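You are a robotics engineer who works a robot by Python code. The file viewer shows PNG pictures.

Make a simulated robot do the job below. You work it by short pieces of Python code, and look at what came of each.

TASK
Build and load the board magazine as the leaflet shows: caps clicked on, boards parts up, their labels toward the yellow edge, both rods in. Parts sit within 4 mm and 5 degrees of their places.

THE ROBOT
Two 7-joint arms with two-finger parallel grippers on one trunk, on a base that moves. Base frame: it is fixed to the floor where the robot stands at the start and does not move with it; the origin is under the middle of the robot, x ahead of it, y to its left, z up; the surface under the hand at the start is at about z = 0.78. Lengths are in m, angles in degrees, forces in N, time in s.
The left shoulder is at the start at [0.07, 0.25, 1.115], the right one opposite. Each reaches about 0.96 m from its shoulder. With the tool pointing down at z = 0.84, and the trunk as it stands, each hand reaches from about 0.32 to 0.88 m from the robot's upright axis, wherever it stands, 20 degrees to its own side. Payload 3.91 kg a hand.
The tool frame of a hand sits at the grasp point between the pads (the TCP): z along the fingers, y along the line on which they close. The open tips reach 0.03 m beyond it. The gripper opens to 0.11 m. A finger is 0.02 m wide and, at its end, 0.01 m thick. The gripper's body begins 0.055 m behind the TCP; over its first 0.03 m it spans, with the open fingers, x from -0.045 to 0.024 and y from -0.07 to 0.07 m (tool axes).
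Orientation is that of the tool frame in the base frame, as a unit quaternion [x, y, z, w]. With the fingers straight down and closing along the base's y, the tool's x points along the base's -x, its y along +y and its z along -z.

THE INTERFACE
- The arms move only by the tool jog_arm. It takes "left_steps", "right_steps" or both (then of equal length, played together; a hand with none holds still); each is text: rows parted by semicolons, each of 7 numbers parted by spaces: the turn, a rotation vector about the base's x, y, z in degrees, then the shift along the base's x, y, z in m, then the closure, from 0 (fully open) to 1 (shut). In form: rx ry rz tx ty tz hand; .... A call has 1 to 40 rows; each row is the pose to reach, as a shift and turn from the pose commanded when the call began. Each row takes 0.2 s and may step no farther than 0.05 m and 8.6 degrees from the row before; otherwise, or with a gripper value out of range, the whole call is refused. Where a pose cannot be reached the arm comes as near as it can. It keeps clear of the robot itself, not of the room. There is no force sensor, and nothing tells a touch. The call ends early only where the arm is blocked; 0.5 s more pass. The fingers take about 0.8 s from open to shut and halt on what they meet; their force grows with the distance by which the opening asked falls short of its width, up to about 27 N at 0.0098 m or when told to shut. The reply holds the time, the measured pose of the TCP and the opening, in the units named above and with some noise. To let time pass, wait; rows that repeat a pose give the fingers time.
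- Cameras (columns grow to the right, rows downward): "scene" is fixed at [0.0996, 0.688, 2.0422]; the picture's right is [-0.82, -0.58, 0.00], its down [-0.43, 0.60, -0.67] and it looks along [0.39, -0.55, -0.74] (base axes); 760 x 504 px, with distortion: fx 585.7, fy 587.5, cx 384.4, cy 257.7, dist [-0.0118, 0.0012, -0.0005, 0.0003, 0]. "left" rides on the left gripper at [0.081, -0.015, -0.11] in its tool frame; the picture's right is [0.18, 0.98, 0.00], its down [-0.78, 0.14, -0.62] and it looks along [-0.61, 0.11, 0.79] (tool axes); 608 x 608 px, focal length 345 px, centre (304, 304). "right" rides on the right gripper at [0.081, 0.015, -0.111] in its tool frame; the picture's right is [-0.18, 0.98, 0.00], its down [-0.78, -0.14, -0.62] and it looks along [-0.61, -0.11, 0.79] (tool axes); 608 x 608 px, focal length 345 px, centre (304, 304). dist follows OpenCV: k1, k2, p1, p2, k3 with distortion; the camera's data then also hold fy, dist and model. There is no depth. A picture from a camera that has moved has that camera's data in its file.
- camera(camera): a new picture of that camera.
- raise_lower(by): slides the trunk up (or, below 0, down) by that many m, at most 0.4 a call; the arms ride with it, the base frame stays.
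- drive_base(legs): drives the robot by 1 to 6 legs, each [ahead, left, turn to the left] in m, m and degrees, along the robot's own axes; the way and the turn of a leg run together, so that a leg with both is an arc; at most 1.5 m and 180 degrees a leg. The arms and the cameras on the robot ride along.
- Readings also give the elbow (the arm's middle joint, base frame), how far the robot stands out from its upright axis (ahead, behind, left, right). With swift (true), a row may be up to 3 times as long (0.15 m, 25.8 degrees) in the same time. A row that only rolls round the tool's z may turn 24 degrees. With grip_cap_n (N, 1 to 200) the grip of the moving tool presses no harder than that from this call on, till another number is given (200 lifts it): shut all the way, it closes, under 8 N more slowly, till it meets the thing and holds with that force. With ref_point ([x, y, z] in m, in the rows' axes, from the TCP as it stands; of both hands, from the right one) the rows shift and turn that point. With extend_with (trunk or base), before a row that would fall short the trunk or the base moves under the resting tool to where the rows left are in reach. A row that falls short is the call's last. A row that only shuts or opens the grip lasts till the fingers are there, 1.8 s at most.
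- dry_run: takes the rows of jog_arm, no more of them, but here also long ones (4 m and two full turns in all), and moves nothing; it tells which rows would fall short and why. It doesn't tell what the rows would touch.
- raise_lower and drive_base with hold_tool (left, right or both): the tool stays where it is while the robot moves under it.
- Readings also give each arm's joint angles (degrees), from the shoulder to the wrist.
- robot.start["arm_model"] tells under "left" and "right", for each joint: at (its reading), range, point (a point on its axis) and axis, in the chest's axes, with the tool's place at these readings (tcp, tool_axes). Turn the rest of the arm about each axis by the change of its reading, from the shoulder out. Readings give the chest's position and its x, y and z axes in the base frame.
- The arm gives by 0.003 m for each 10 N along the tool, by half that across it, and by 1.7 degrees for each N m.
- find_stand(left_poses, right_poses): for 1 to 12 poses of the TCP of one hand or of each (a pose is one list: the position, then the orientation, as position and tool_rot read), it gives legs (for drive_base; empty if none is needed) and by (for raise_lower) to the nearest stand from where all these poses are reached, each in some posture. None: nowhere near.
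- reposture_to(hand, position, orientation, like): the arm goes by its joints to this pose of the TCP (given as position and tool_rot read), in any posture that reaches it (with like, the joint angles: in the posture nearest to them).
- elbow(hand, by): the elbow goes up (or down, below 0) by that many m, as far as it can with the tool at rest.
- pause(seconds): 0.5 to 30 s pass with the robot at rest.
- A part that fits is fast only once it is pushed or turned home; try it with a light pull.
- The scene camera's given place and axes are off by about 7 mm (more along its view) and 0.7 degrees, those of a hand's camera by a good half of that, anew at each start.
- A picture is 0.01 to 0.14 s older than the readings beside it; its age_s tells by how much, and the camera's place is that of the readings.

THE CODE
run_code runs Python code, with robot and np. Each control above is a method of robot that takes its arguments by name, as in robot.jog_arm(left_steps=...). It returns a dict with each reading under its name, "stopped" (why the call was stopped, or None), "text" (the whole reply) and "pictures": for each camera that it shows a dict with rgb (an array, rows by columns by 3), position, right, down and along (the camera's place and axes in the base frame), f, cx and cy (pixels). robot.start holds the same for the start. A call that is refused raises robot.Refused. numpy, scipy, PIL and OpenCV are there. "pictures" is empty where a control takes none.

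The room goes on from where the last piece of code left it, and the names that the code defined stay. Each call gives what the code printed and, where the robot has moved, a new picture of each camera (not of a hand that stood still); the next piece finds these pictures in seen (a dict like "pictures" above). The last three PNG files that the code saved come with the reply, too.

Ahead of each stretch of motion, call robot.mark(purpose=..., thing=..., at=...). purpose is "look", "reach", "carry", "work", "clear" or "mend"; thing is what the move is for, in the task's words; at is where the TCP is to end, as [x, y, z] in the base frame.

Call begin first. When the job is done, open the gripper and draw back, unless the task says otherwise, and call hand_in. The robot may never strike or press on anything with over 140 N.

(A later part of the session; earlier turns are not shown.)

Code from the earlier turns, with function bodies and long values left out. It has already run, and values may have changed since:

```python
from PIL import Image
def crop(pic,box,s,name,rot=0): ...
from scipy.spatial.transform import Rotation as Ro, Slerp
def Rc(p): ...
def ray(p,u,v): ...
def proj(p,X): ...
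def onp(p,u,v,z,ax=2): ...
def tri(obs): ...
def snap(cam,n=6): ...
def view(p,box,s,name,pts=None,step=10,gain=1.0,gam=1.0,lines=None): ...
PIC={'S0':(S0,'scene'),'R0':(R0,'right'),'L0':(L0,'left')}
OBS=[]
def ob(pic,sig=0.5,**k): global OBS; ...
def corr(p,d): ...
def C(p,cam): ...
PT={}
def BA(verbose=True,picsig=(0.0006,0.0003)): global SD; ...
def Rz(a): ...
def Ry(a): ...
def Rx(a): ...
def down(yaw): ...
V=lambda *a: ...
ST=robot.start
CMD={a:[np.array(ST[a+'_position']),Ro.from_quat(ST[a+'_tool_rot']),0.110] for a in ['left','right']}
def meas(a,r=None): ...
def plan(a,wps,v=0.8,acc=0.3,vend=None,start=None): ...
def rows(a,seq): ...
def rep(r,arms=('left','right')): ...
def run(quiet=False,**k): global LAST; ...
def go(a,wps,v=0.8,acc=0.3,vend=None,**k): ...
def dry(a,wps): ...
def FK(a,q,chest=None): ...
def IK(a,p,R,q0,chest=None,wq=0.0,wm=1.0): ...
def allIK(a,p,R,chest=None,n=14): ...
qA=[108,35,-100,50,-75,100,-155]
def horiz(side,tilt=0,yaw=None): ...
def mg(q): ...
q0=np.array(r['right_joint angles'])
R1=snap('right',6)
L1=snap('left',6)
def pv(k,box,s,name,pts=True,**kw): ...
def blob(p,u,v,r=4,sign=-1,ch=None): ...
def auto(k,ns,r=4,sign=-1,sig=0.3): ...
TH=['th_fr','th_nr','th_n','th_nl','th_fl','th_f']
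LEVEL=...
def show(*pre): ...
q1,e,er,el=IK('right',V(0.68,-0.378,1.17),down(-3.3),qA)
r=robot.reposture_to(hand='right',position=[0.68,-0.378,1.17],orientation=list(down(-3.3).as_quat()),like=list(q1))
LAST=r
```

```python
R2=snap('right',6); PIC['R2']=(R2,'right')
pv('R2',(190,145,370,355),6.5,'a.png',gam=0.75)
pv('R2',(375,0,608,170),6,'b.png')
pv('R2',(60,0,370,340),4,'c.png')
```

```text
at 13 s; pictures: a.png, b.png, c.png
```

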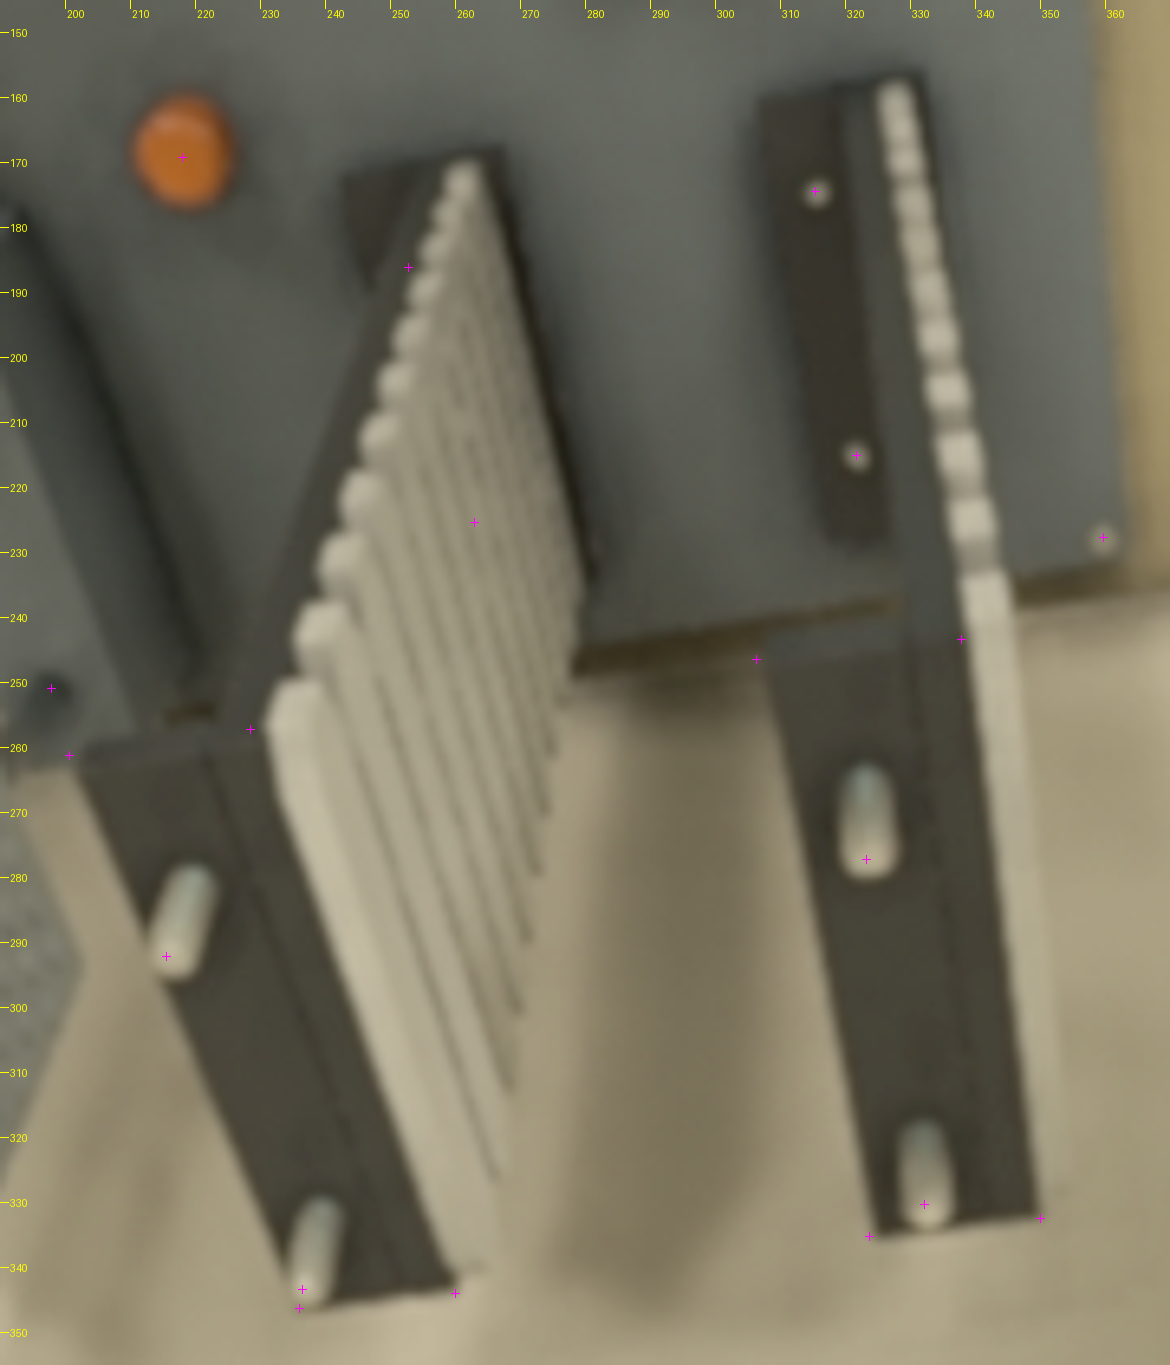

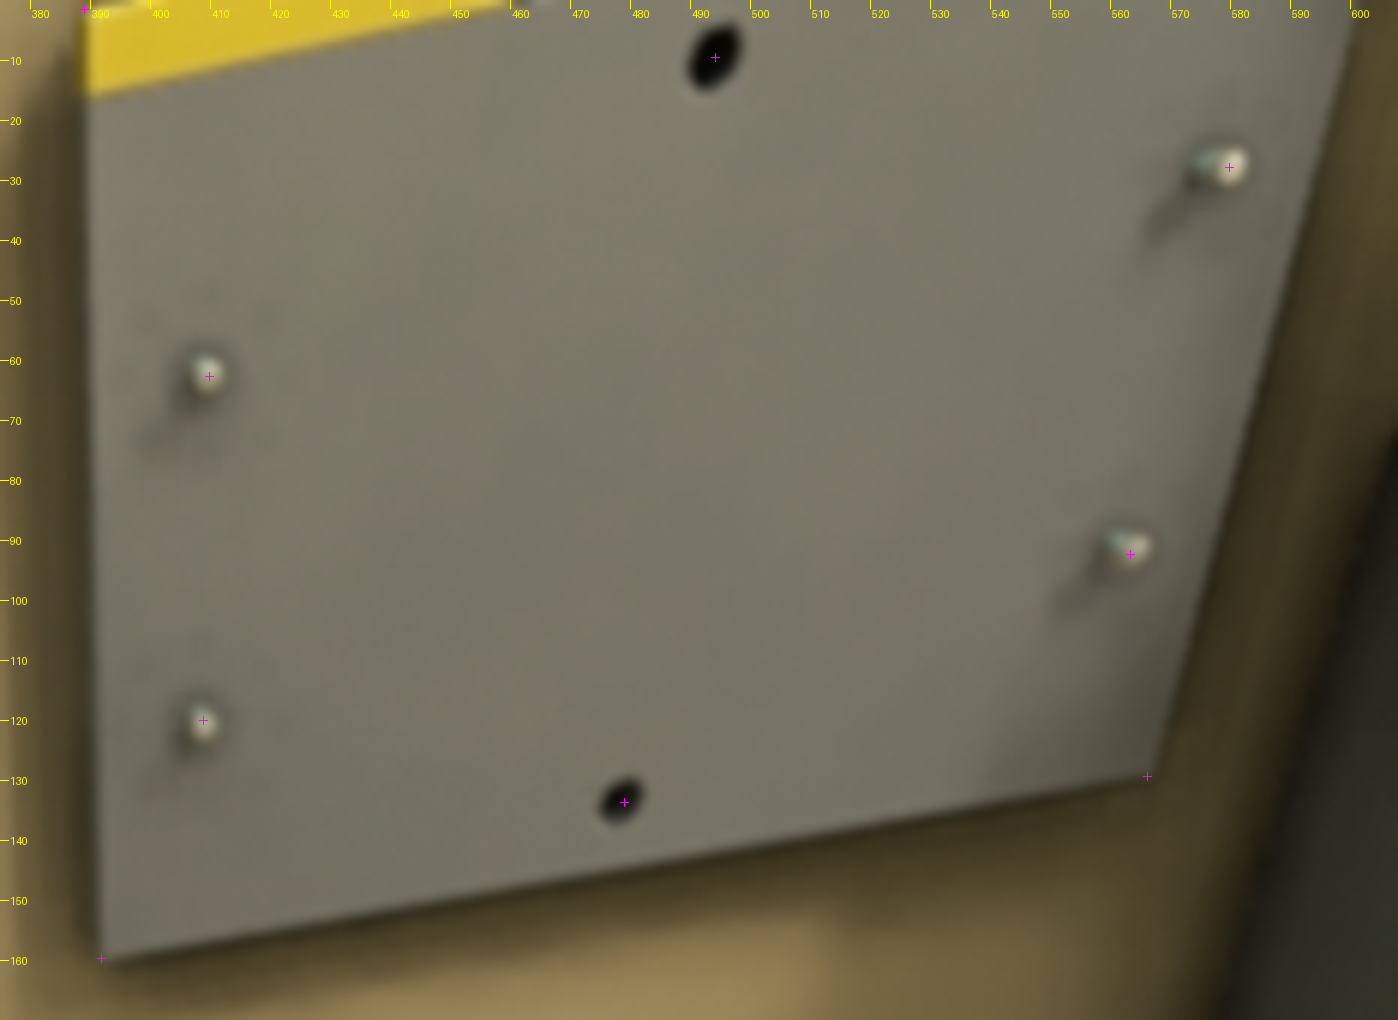

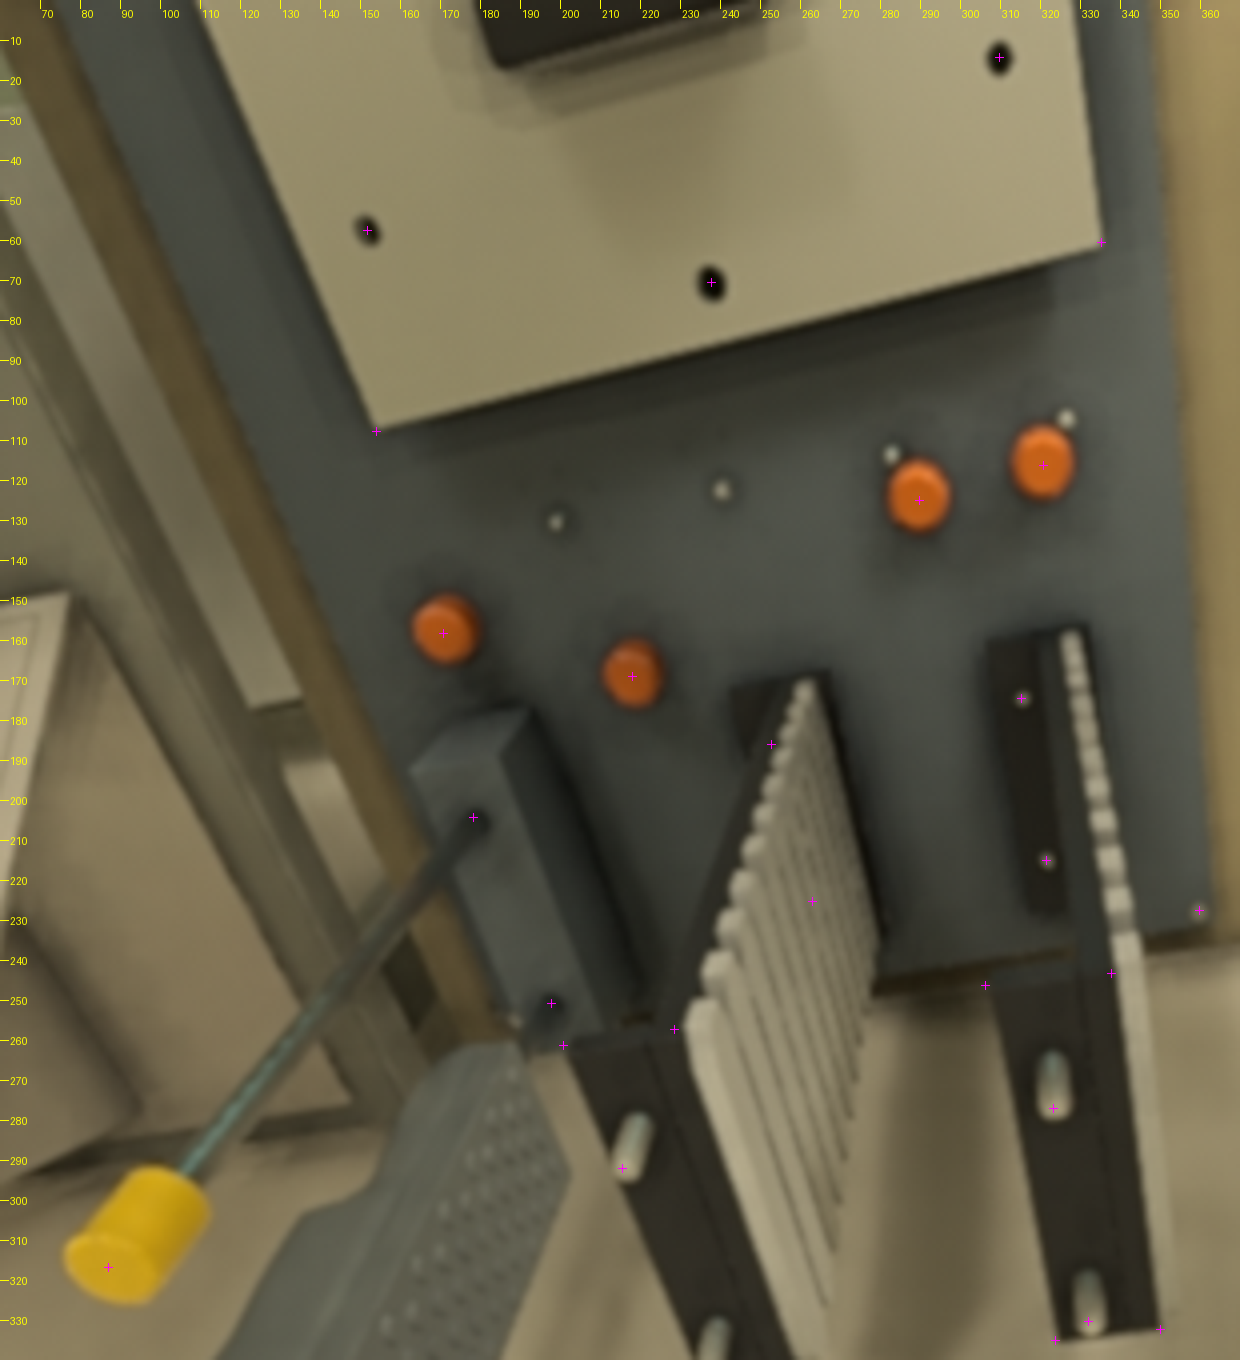

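```python
auto('R2',['th_fr','th_fl','th_f'],6); auto('R2',['bh_f','bh_n'],6); auto('R2',['w1pn','w1pf'],3,1)
ob('R2',tc_fr=(153.7,107.8),tc_fl=(335.6,61.2),bc_fr=(391.8,160),bc_fl=(567.3,129),bp_nr=(409.8,62.3),bp_fr=(409,120.5),bp_nl=(580.4,27.5),bp_fl=(564.5,91.2),ts_fl=(359.6,228),
 w1tnr=(307,246.8),w1tnl=(338.8,243.6),w1tfr=(324.3,335.6),w1tfl=(350.1,332.9),w2tnr=(201.3,263),w2tnl=(230.8,258.8),w2tfl=(260.6,343.3),
 w1sn=(323.7,277),w1sf=(332.8,331),w2sn=(216.6,292.5),w2sf=(237.2,343.5),rod1=(87.2,317),cap1=(170.6,158),cap2=(217.7,169.3),cap3=(289.5,124),cap4=(320.7,115.3),
 cp1=(199,130.5),cp2=(240.3,122.4),cp3=(282.7,113.4),cp4=(326.6,104.4))
ob('R1',cp1=(319.2,200.4),cp2=(345.2,197),cp3=(372.2,194.2),cp4=(398.8,190.7))
ob('R0',cp1=(253.7,276.6),cp2=(284.6,273.8),cp3=(316.3,269.8),cp4=(348.3,267.6))
OBS=[o for o in OBS if (o[0],o[1])!=('R0','bc_nr')]
LEVEL.append(['cp1','cp2','cp3','cp4'])
BA(False); show('w','rod','b','c','ts','th')
r2=C(R2,'right')
# wall frame: origin mid of studs
def frame(n,f):
    o=(n+f)/2; d=f-n; yaw=np.degrees(np.arctan2(d[1],d[0])); return o,yaw
o1,y1=frame(PT['w1sn'],PT['w1sf']); o2,y2=frame(PT['w2sn'],PT['w2sf']); print(o1,y1,o2,y2,frame(PT['w1pn'],PT['w1pf']))
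for n in ['w1tnr','w1tnl','w1tfr','w1tfl']: print(n,Rz(-y1).apply(PT[n]-o1))
zt=PT['w1tnr'][2]
for uv in [(345.3,240),(349,280),(354,322)]: print('rib',[Rz(-y1).apply(onp(r2,*uv,zt-dz)-o1) for dz in (0.003,0.01)])
for uv in [(306.3,160),(332,155.7),(317,229)]: print('foot',Rz(-y1).apply(onp(r2,*uv,PT['w1pn'][2])-o1))
def onplane(p,u,v,o,n):
    c,d=ray(p,u,v); return c+d*((o-c)@n)/(d@n)
ex=Rz(y1).apply([1,0,0])
print('flange underside',Rz(-y1).apply(onplane(r2,307.3,242.3,o1-0.05*ex,ex)-o1))
ey=Rz(y2).apply([0,1,0])
for uv in [(266.5,326.5),(268.6,313),(270.2,301),(271.5,289.8),(272.7,279.5),(274,270),(275.2,261.2)]:
    print('slot',Rz(-y2).apply(onplane(r2,*uv,o2+0.0215*ey,ey)-o2))
```

```text
R2 th_fr (np.float64(152.27), np.float64(57.71)) [ 0.3 -0. ]
R2 th_fl (np.float64(309.96), np.float64(14.72)) [0.1 0.2]
R2 th_f (np.float64(237.97), np.float64(70.98)) [0.2 0.3]
R2 bh_f (np.float64(478.57), np.float64(133.31)) [-0.5 -0.4]
R2 bh_n (np.float64(494.12), np.float64(9.4)) [-0.1 -0.2]
R2 w1pn (np.float64(315.7), np.float64(174.72)) [0.2 0.2]
R2 w1pf (np.float64(321.82), np.float64(215.26)) [0.1 0.2]
scene [ 0.5   0.1  -0.39] [ 1.6  1.8 -4.7] sd [0.16 0.15 0.13] [4.  4.3 3.6]
left [ 0.06 -0.55  0.03] [-0.6  2.1  0.9] sd [0.18 0.17 0.13] [2.3 2.4 2.2]
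right [-0.01 -0.03 -0.3 ] [-0.7 -1.6  0.1] sd [0.1  0.09 0.12] [2.3 2.4 2.2]
L0 rms 0.2 []
L1 rms 0.1 []
R0 rms 0.24 []
R1 rms 0.2 []
R2 rms 0.14 []
S0 rms 0.27 []
bc_fl [ 0.7679 -0.0594  0.7955] [2.6 2.4 2.6]
bc_fr [ 0.7547 -0.2785  0.7954] [2.6 2.4 2.6]
bc_nl [ 0.6058 -0.0493  0.7954] [2.5 2.4 2.6]
bc_nr [ 0.594  -0.2683  0.7954] [2.5 2.5 2.6]
bh_f [ 0.7474 -0.1679  0.7955] [2.5 2.3 2.6]
bh_n [ 0.6251 -0.1606  0.7955] [2.4 2.3 2.6]
bp_fl [ 0.7209 -0.0766  0.8036] [2.5 2.4 2.6]
bp_fr [ 0.7098 -0.2557  0.8034] [2.5 2.3 2.6]
bp_nl [ 0.6615 -0.0728  0.8035] [2.5 2.4 2.6]
bp_nr [ 0.6506 -0.2518  0.8034] [2.4 2.3 2.6]
cap1 [ 0.6837 -0.5647  0.7995] [2.5 2.4 2.7]
cap2 [ 0.7115 -0.5091  0.7995] [2.5 2.4 2.7]
cap3 [ 0.681  -0.4005  0.7995] [2.5 2.3 2.7]
cap4 [ 0.6804 -0.3606  0.7995] [2.5 2.3 2.7]
cp1 [ 0.6621 -0.5159  0.7938] [2.5 2.4 2.8]
cp2 [ 0.6653 -0.4613  0.7938] [2.5 2.3 2.8]
cp3 [ 0.6679 -0.4062  0.7938] [2.5 2.3 2.8]
cp4 [ 0.6711 -0.3513  0.7939] [2.5 2.3 2.8]
rod1 [ 0.7295 -0.567   1.0728] [2.4 2.4 2.6]
rod1b [ 0.7333 -0.5656  0.8373] [2.8 2.5 3.2]
rod2 [ 0.799  -0.5711  1.0727] [2.7 2.5 2.6]
rod2b [ 0.8044 -0.5696  0.8373] [3.1 2.5 3.3]
th_f [ 0.6132 -0.4432  0.807 ] [2.4 2.3 2.5]
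th_fl [ 0.5843 -0.3527  0.8071] [2.4 2.3 2.5]
th_fr [ 0.5796 -0.5321  0.8071] [2.4 2.3 2.5]
th_n [ 0.4903 -0.44    0.8071] [2.4 2.3 2.5]
th_nl [ 0.5244 -0.3511  0.8071] [2.4 2.3 2.5]
th_nr [ 0.5197 -0.5307  0.8071] [2.4 2.3 2.5]
ts_fl [ 0.8475 -0.3332  0.7867] [2.7 2.4 2.6]
ts_nl [ 0.4659 -0.3099  0.7867] [2.4 2.3 2.6]
ts_nr [ 0.4493 -0.5873  0.7867] [2.5 2.4 2.6]
w1pf [ 0.8108 -0.3856  0.7936] [2.6 2.4 3.1]
w1pn [ 0.7509 -0.3821  0.7937] [2.5 2.3 3.1]
w1sf [ 0.8102 -0.385   1.048 ] [2.5 2.3 2.5]
w1sn [ 0.7513 -0.3816  1.0481] [2.4 2.3 2.5]
w1tfl [ 0.8326 -0.3708  1.0306] [2.5 2.3 2.5]
w1tfr [ 0.8304 -0.3961  1.0306] [2.5 2.3 2.5]
w1tnl [ 0.7341 -0.3651  1.0306] [2.4 2.3 2.5]
w1tnr [ 0.7311 -0.3905  1.0306] [2.4 2.3 2.5]
w2pf [ 0.8065 -0.4754  0.7936] [3.  2.6 3.1]
w2pn [ 0.7463 -0.4716  0.7937] [2.8 2.4 3.1]
w2sf [ 0.8057 -0.4748  1.048 ] [2.5 2.4 2.5]
w2sn [ 0.7461 -0.471   1.048 ] [2.4 2.4 2.5]
w2tfl [ 0.8268 -0.4606  1.0305] [2.5 2.4 2.5]
w2tfr [ 0.8251 -0.4855  1.0306] [2.6 2.5 2.5]
w2tnl [ 0.7273 -0.4548  1.0306] [2.4 2.3 2.5]
w2tnr [ 0.7254 -0.4799  1.0306] [2.4 2.3 2.5]
[ 0.7808 -0.3833  1.0481] -3.377298961939581 [ 0.7759 -0.4729  1.048 ] -3.635099574913827 (array([ 0.7808, -0.3839,  0.7936]), np.float64(-3.389054963494451))
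w1tnr [-0.0492 -0.0102 -0.0175]
w1tnl [-0.0477  0.0154 -0.0175]
w1tfr [ 0.0503 -0.0099 -0.0175]
w1tfl [ 0.051   0.0156 -0.0175]
rib [array([-0.0484,  0.021 , -0.0205]), array([-0.0446,  0.0213, -0.0275])]
rib [array([-0.0091,  0.0203, -0.0205]), array([-0.0043,  0.0206, -0.0275])]
rib [array([ 0.0403,  0.0205, -0.0205]), array([ 0.0466,  0.0208, -0.0275])]
foot [-0.0513 -0.0101 -0.2544]
foot [-0.0508  0.0247 -0.2544]
foot [ 0.0508 -0.011  -0.2544]
flange underside [-0.05   -0.0098 -0.0235]
slot [ 0.0439  0.0215 -0.0353]
slot [ 0.0449  0.0215 -0.0584]
slot [ 0.0449  0.0215 -0.0798]
slot [ 0.0442  0.0215 -0.1006]
slot [ 0.0435  0.0215 -0.1214]
slot [ 0.0436  0.0215 -0.1432]
slot [ 0.0436  0.0215 -0.165 ]
at 13 s; pictures: none, as the robot has not moved
```

```python
def toolcam(p,a,r=None):
    P_,R_=meas(a,r); q=dict(p); q['position']=R_.inv().apply(p['position']-P_)
    for k in ['right','down','along']: q[k]=R_.inv().apply(p[k])
    return q
TC={'right':toolcam(R2,'right'),'left':toolcam(L1,'left')}
for a in TC: print(a,[TC[a][k] for k in ['position','right','down','along']])
for a in TC: print(a,[toolcam(ST['pictures'][a],a,ST)[k] for k in ['position','right','down','along']])
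def fingerlines(a,w):
    t=C(TC[a],a); L=[]
    for s in (1,-1):
        y=s*w/2
        L.append(proj(t,[(0.01,y,-0.03),(0.01,y,0.03),(-0.01,y,0.03),(-0.01,y,-0.03)]))
        L.append(proj(t,[(0.01,y,0.03),(0.01,y+s*0.01,0.03),(0.01,y+s*0.01,0.0)]))
    return L
view(R2,(90,200,560,400),3,'a.png',lines=fingerlines('right',0.11))
view(L1,(70,190,540,400),3,'b.png',lines=fingerlines('left',0.11))
```

```text
right [array([ 0.0804,  0.0133, -0.1101]), array([-0.1795,  0.9838,  0.0003]), array([-0.7751, -0.1413, -0.6158]), array([-0.6057, -0.1108,  0.788 ])]
left [array([ 0.0806, -0.017 , -0.1098]), array([ 0.18  ,  0.9836, -0.0003]), array([-0.7754,  0.1417, -0.6155]), array([-0.6054,  0.1109,  0.7882])]
right [array([ 0.0801,  0.0128, -0.1098]), array([-0.1771,  0.9842, -0.0006]), array([-0.7749, -0.1399, -0.6165]), array([-0.6069, -0.1088,  0.7874])]
left [array([ 0.0808, -0.0148, -0.1085]), array([0.1802, 0.9837, 0.0013]), array([-0.7747,  0.1427, -0.6162]), array([-0.6062,  0.1099,  0.7876])]
at 13 s; pictures: a.png, b.png
```

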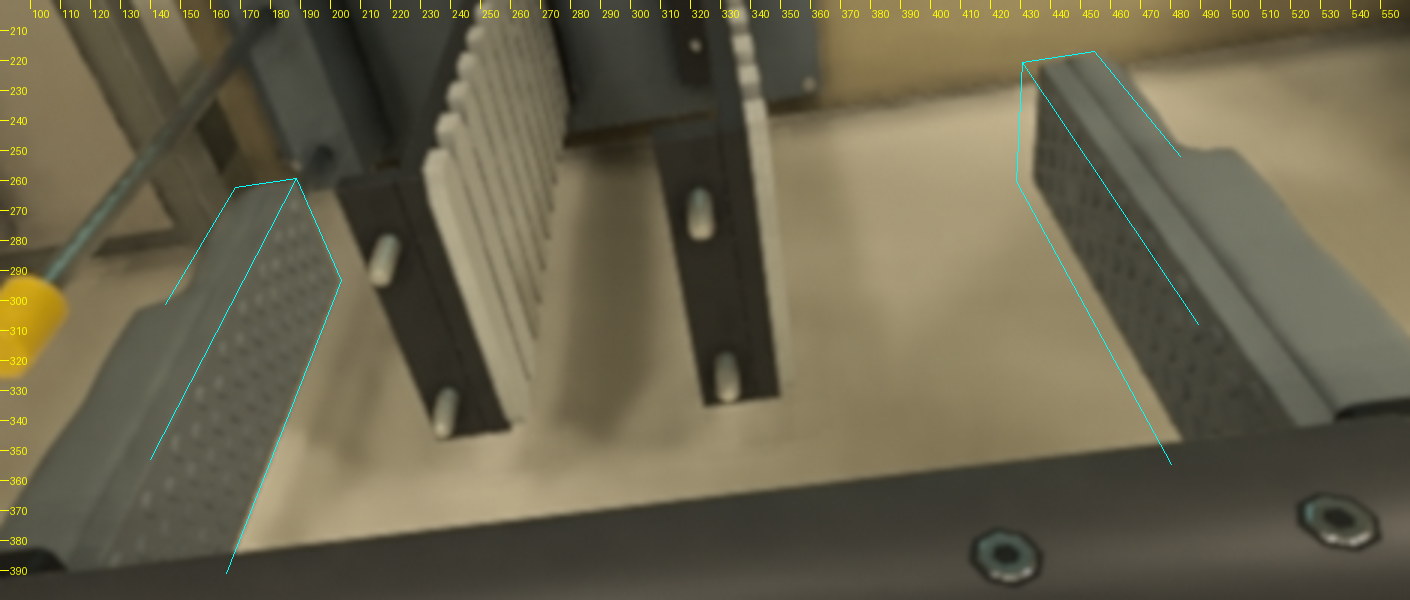

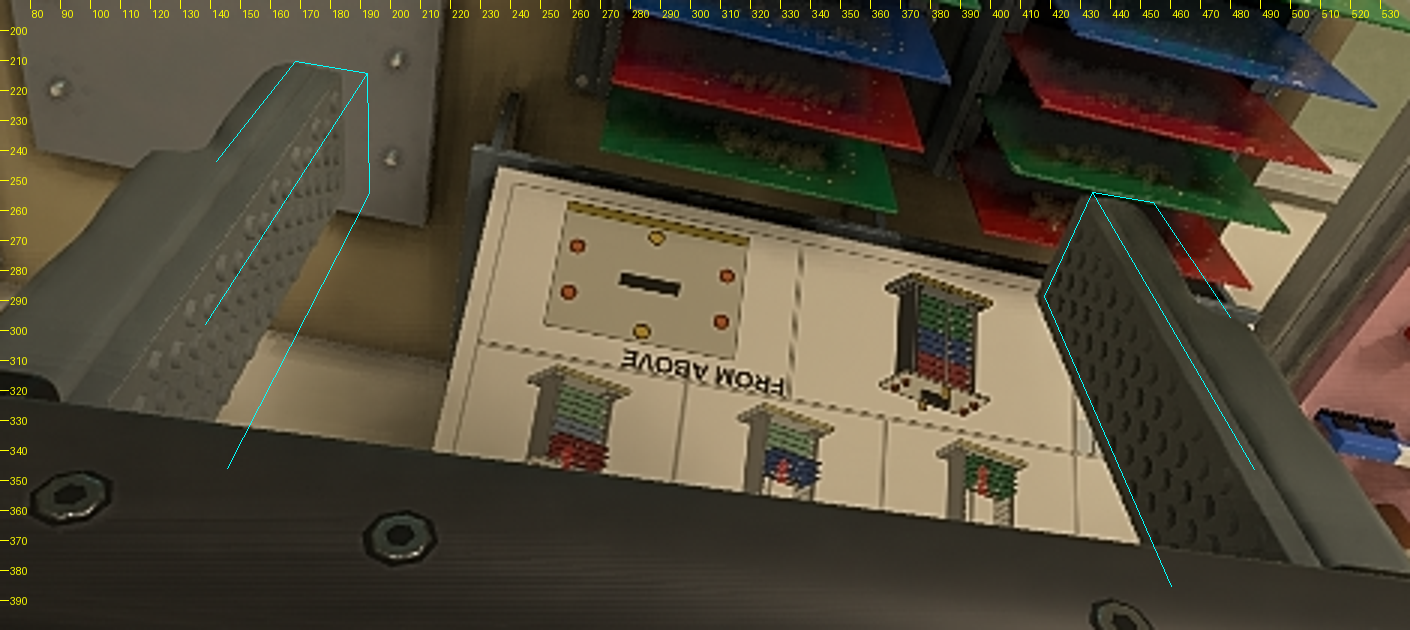

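```python
NOM={}
for a,s in (('left',-1),('right',1)):
    Rm=np.array([[-0.1797*s,0.9837,0],[-0.7752,-0.1416*s,-0.6156],[-0.6056,-0.1106*s,0.7880]]).T
    u,_,vt=np.linalg.svd(Rm); Rm=u@vt
    NOM[a]=dict(position=V(0.081,0.015*s,-0.1105),right=Rm[:,0],down=Rm[:,1],along=Rm[:,2],f=344.6,cx=304.,cy=304.)
def tcp(p,a):
    """tool pose that goes with a picture's camera place"""
    Rw=Rc(p); u,_,vt=np.linalg.svd(Rw); R=Ro.from_matrix(u@vt@Rc(NOM[a]).T)
    return np.array(p['position'])-R.apply(NOM[a]['position']),R
PIC['TR']=(dict(NOM['right'],rgb=R2['rgb']),'right'); PIC['TL']=(dict(NOM['left'],rgb=L1['rgb']),'left')
ims=[]
for p,pts in ((R2,[(188.5,261),(202.5,294),(436.5,220.5),(434.3,261),(95,421.5),(184,411.5),(425.5,385.5),(536,373)]),(L1,[(183.5,214.3),(185,254),(430.5,256),(416.5,289),(93.5,355),(203,369.5),(444.5,398.5),(533,409.5)])):
    row=[]
    for u,v in pts:
        b=(int(u)-16,int(v)-16,int(u)+16,int(v)+16); view(p,b,10,'t.png',pts=[(u,v)],step=5,gam=0.7); row.append(np.array(Image.open('t.png')))
    ims+= [np.hstack(row[:4]),np.hstack(row[4:])]
Image.fromarray(np.vstack(ims)).save('a.png')
import os; os.remove('t.png')
```

```text
at 13 s; pictures: a.png
```

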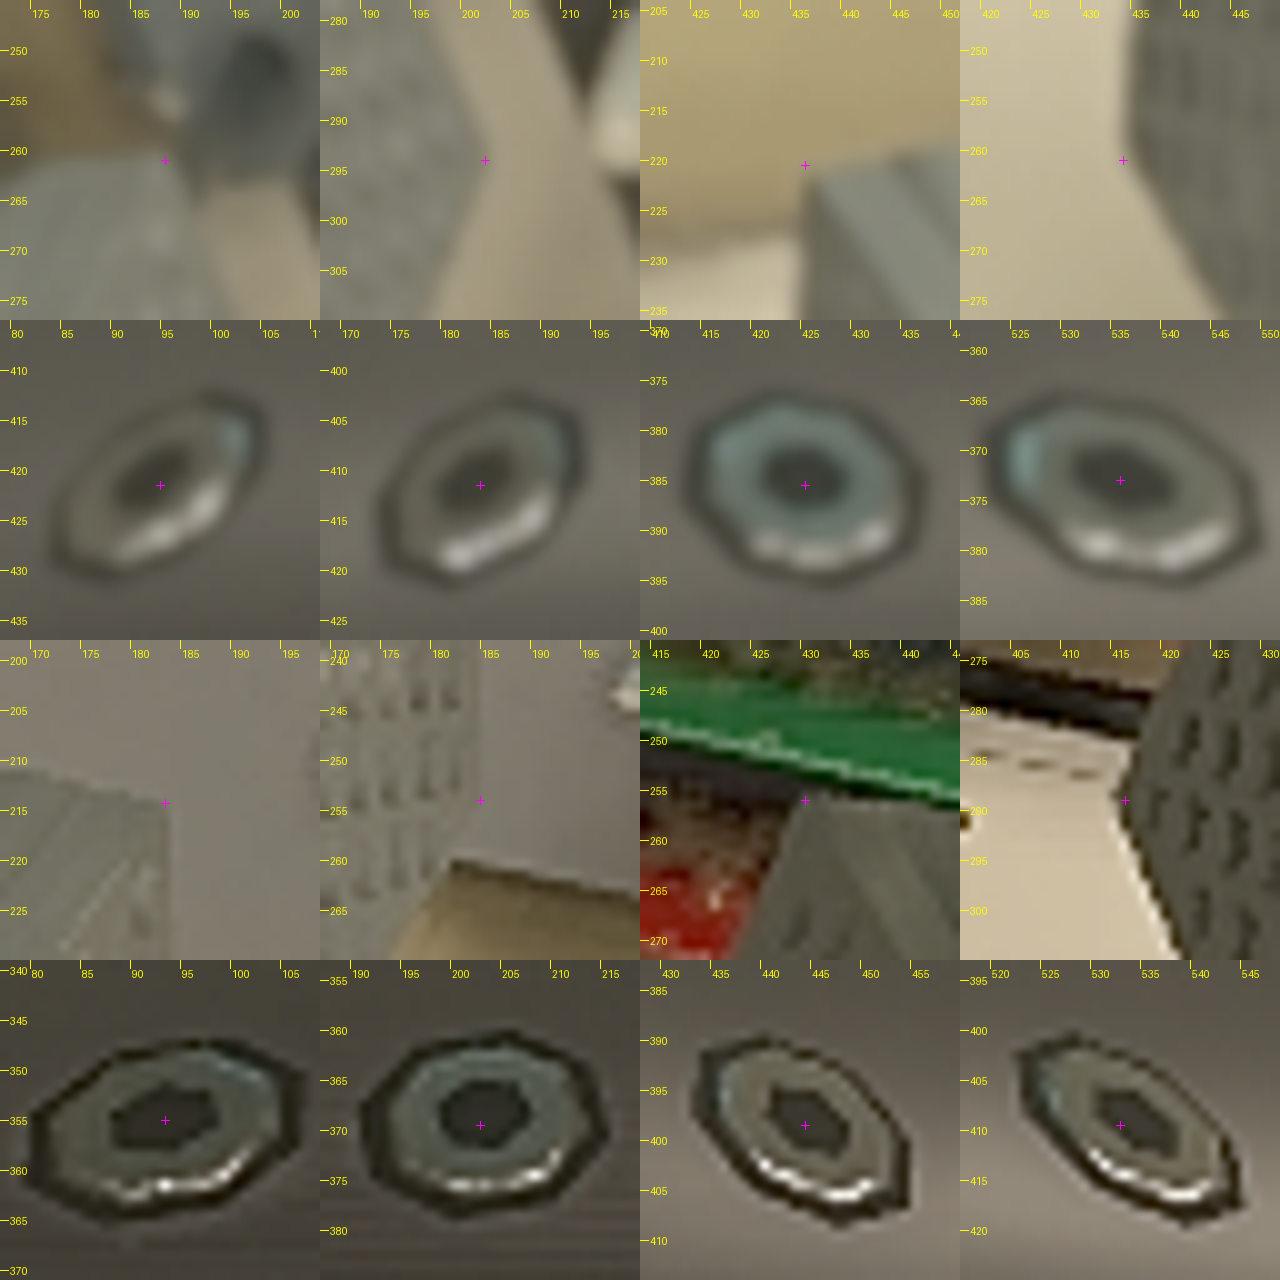

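```python
ob('TR',g_nm=(188.7,260.3),g_fm=(203,294),g_np=(436.5,221.8),g_fp=(434.3,260.3),g_s1=(94.2,420.7),g_s2=(183.8,411.1),g_s3=(425.4,385.1),g_s4=(536.2,373))
ob('TL',g_nm=(183.8,214.2),g_fm=(185,254),g_np=(429.8,256),g_fp=(415.3,289),g_s1=(93.4,355.1),g_s2=(203.4,368.4),g_s3=(444.7,398.1),g_s4=(534.4,409.6))
for n,x in dict(g_nm=(0.01,-0.055,0.03),g_fm=(-0.01,-0.055,0.03),g_np=(0.01,0.055,0.03),g_fp=(-0.01,0.055,0.03),g_s1=(0.024,-0.045,-0.06),g_s2=(0.024,-0.025,-0.06),g_s3=(0.024,0.025,-0.06),g_s4=(0.024,0.045,-0.06)).items(): PT[n]=V(*x)
def gcon(X,c):
    a=X('g_np'); r=[(X('g_nm')-a*[1,-1,1])/1e-4,(X('g_fm')-a*[-1,-1,1])/1e-4,(X('g_fp')-a*[-1,1,1])/1e-4,(a-[0.01,0.055,0.03])/[0.0005,0.0006,0.0007]]
    r+=[(X('g_s1')-X('g_s4')*[1,-1,1])/1e-4,(X('g_s2')-X('g_s3')*[1,-1,1])/1e-4,(X('g_s3')-X('g_s4'))[[0,2]]/1e-4]
    return np.concatenate(r)
EXTRA=[gcon]
BA(False); show('g_','w1','bp','ts')
for k in ['R0','R1','R2']: print(k,tcp(PIC[k][0],'right')[0])
for k in ['L0','L1']: print(k,tcp(PIC[k][0],'left')[0])
```

```text
scene [ 0.56  0.04 -0.42] [ 3.7  3.7 -4.6] sd [0.14 0.13 0.1 ] [3.6 4.  3.1]
left [ 0.19 -0.63 -0.09] [0.1 2.  2.1] sd [0.1  0.08 0.07] [0.4 0.6 1.6]
right [ 0.    0.11 -0.33] [-3.7 -1.5  1.9] sd [0.09 0.07 0.06] [0.4 0.6 1.6]
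L0 rms 0.21 [('bc_nl', array([-0.5,  1.1]))]
L1 rms 0.09 []
R0 rms 0.25 []
R1 rms 0.2 []
R2 rms 0.14 []
S0 rms 0.25 []
TL rms 0.28 []
TR rms 0.19 []
bp_fl [ 0.7215 -0.0775  0.8013] [1.3 0.8 1.9]
bp_fr [ 0.7106 -0.2571  0.8012] [1.3 0.7 1.9]
bp_nl [ 0.6619 -0.0737  0.8013] [1.2 0.8 1.9]
bp_nr [ 0.6513 -0.2533  0.8012] [1.2 0.7 1.9]
g_fm [-0.0097 -0.0559  0.0298] [0.2 0.6 0.7]
g_fp [-0.0097  0.0559  0.0299] [0.2 0.6 0.7]
g_nm [ 0.0097 -0.0559  0.0299] [0.2 0.6 0.7]
g_np [0.0097 0.0559 0.0299] [0.1 0.6 0.7]
g_s1 [ 0.0237 -0.046  -0.0642] [0.7 0.7 1.1]
g_s2 [ 0.0237 -0.0252 -0.0642] [0.7 0.4 1.1]
g_s3 [ 0.0237  0.0253 -0.0642] [0.7 0.4 1.1]
g_s4 [ 0.0237  0.046  -0.0642] [0.7 0.7 1.1]
ts_fl [ 0.8484 -0.3346  0.7847] [1.6 0.9 2. ]
ts_nl [ 0.4662 -0.3119  0.7848] [1.1 0.7 1.9]
ts_nr [ 0.4501 -0.5895  0.7848] [1.2 1.  2. ]
w1pf [ 0.8118 -0.3872  0.7915] [1.6 0.8 2.5]
w1pn [ 0.7518 -0.3837  0.7915] [1.4 0.8 2.5]
w1sf [ 0.8111 -0.387   1.0463] [1.4 0.7 1.8]
w1sn [ 0.7521 -0.3837  1.0465] [1.2 0.6 1.8]
w1tfl [ 0.8335 -0.3727  1.0289] [1.4 0.7 1.7]
w1tfr [ 0.8312 -0.398   1.029 ] [1.4 0.7 1.7]
w1tnl [ 0.7348 -0.3672  1.0289] [1.2 0.6 1.7]
w1tnr [ 0.7318 -0.3927  1.0289] [1.2 0.6 1.7]
R0 [ 0.4327 -0.3859  1.1875]
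R1 [ 0.4712 -0.5142  1.388 ]
R2 [ 0.6806 -0.3799  1.169 ]
L0 [0.4959 0.0672 1.2188]
L1 [0.4949 0.0676 1.2189]
at 13 s; pictures: none, as the robot has not moved
```

```python
OFF={'right':V(0.0006,-0.0019,-0.001),'left':V(0.0004,-0.001,-0.001)}
def cmdp(a,p): return np.array(p,float)-OFF[a]
def look(a,name,n=4):
    p=snap(a,n); PIC[name]=(p,a); P_,R_=tcp(p,a)
    print(name,'camTCP',P_,'-cmd mm',((P_-CMD[a][0])*1000).round(1),'deg',(R_*CMD[a][1].inv()).as_rotvec(degrees=True).round(2),'age',p['age_s'])
    return p
o1,y1=frame(PT['w1sn'],PT['w1sf']); g1=o1+Rz(y1).apply([0,0.0055,0]); print(g1,y1)
robot.mark(purpose='reach',thing='first side wall',at=[g1[0],g1[1],1.022])
go('right',[(cmdp('right',(g1[0],g1[1],1.105)),down(-3.3),0.055,0.04),(cmdp('right',(g1[0],g1[1],1.072)),None,None)],v=0.7)
R3=look('right','R3')
pv('R3',(170,40,430,370),4,'a.png',gam=0.75,lines=fingerlines('right',0.055))
```

```text
[ 0.7819 -0.3799  1.0464] -3.2639303573898957
t 14.8 stopped None
right [ 0.781  -0.378   1.0743] err mm [-0.3 -0.   1.3] deg [-0.1   0.35  0.09] w 0.0546 q [91.5, 30.7, -99.7, 65.4, -85.1, 82.6, -142.6] elb [0.4608, -0.5656, 1.3121]
R3 camTCP [ 0.7811 -0.3775  1.0732] -cmd mm [-0.2  0.5  0.2] deg [0.01 0.33 0.11] age 0.045
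at 15 s; pictures: scene, right, a.png
```

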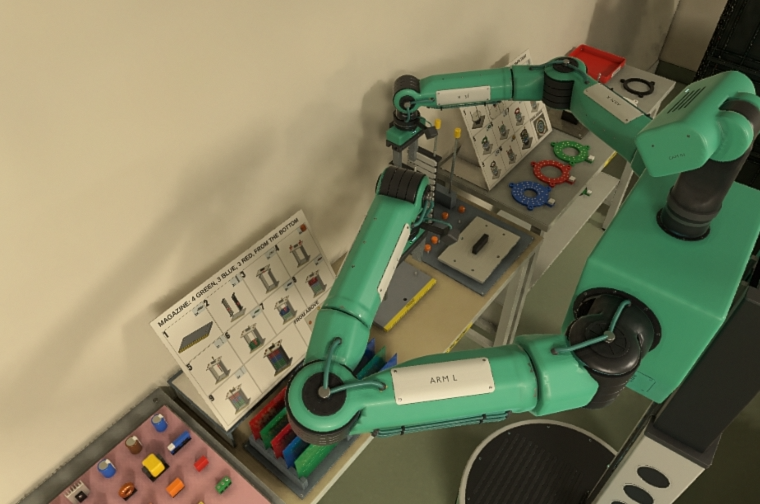

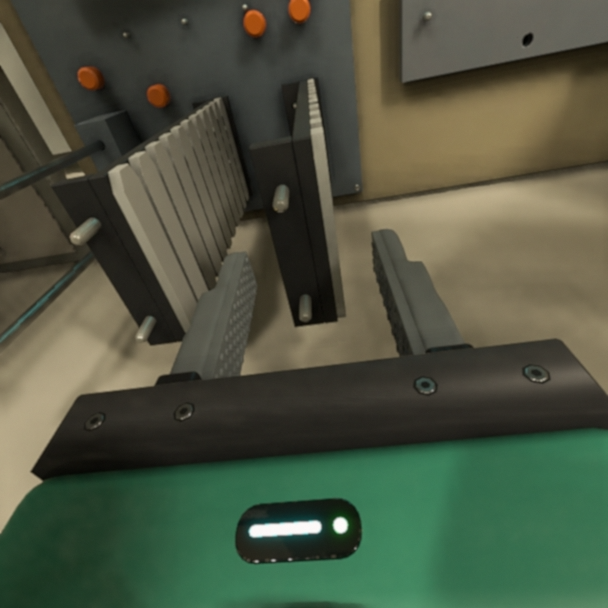

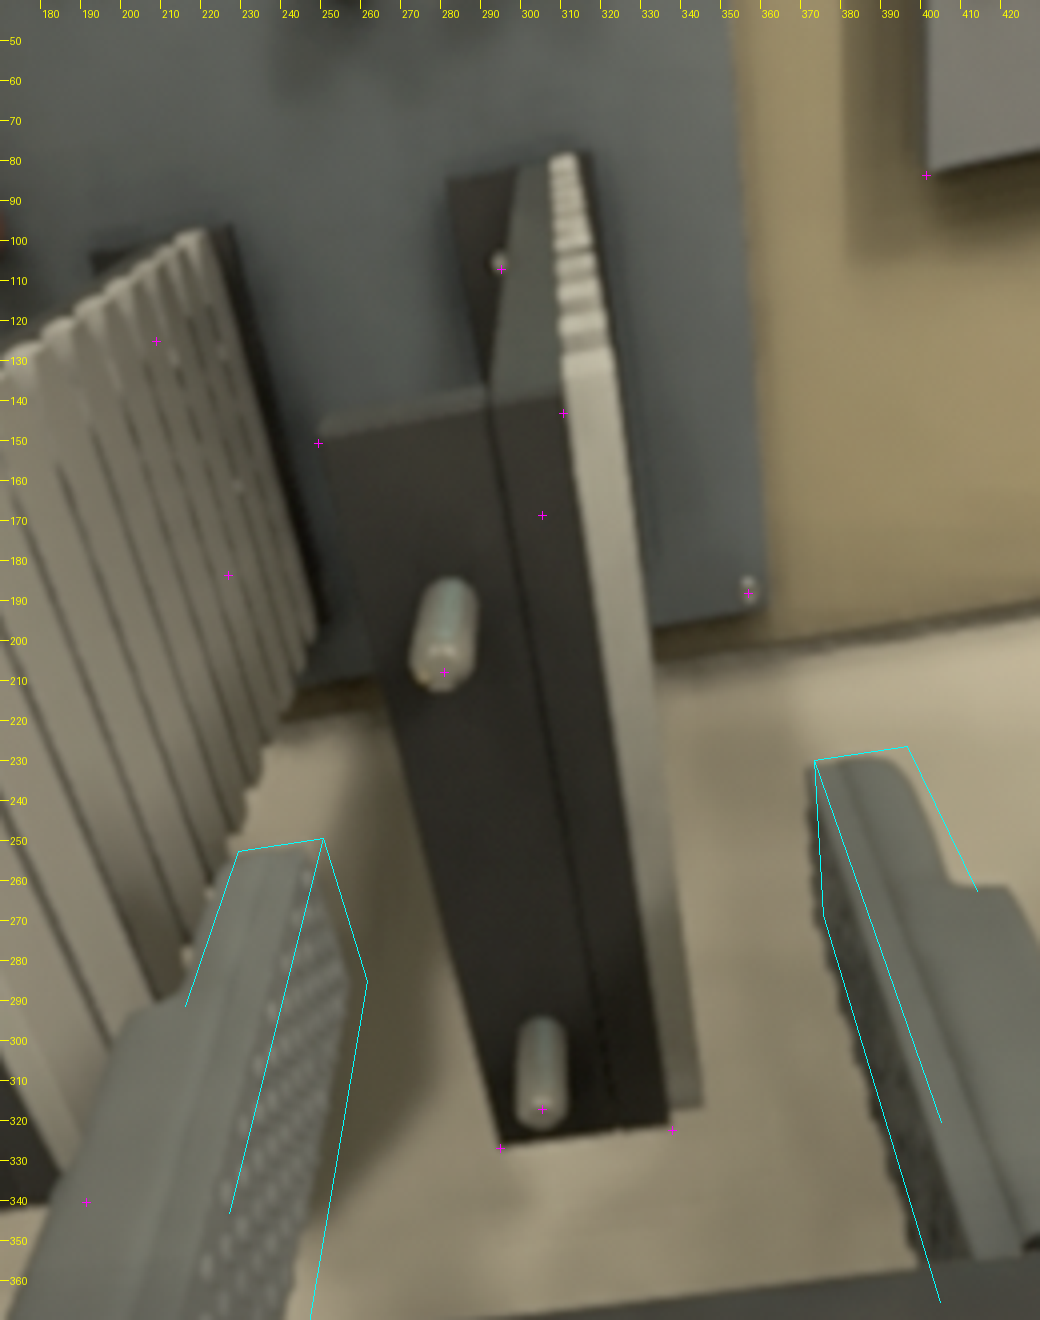

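```python
p=CMD['right'][0].copy(); p[1]-=0.001; p[2]=1.022
s=plan('right',[(p,None,0.048)],v=0.5,acc=0.2)
run(right=s+[(p,CMD['right'][1],0.0)])
R4=look('right','R4')
pv('R4',(170,0,430,370),3.5,'a.png',gam=0.75,lines=fingerlines('right',LAST['right_grip_width']))
pv('R3',(0,0,330,360),4,'b.png',gam=0.75)
```

```text
t 16.7 stopped None
right [ 0.7809 -0.3791  1.022 ] err mm [-0.4 -0.1  0. ] deg [-0.11  0.    0.21] w 0.0307 q [88.6, 30.2, -102.3, 64.5, -85.6, 77.6, -142.9] elb [0.4638, -0.5627, 1.2917]
R4 camTCP [ 0.7813 -0.3786  1.0218] -cmd mm [-0.   0.4 -0.2] deg [-0.06  0.04  0.14] age 0.044
at 17 s; pictures: scene, right, a.png, b.png
```

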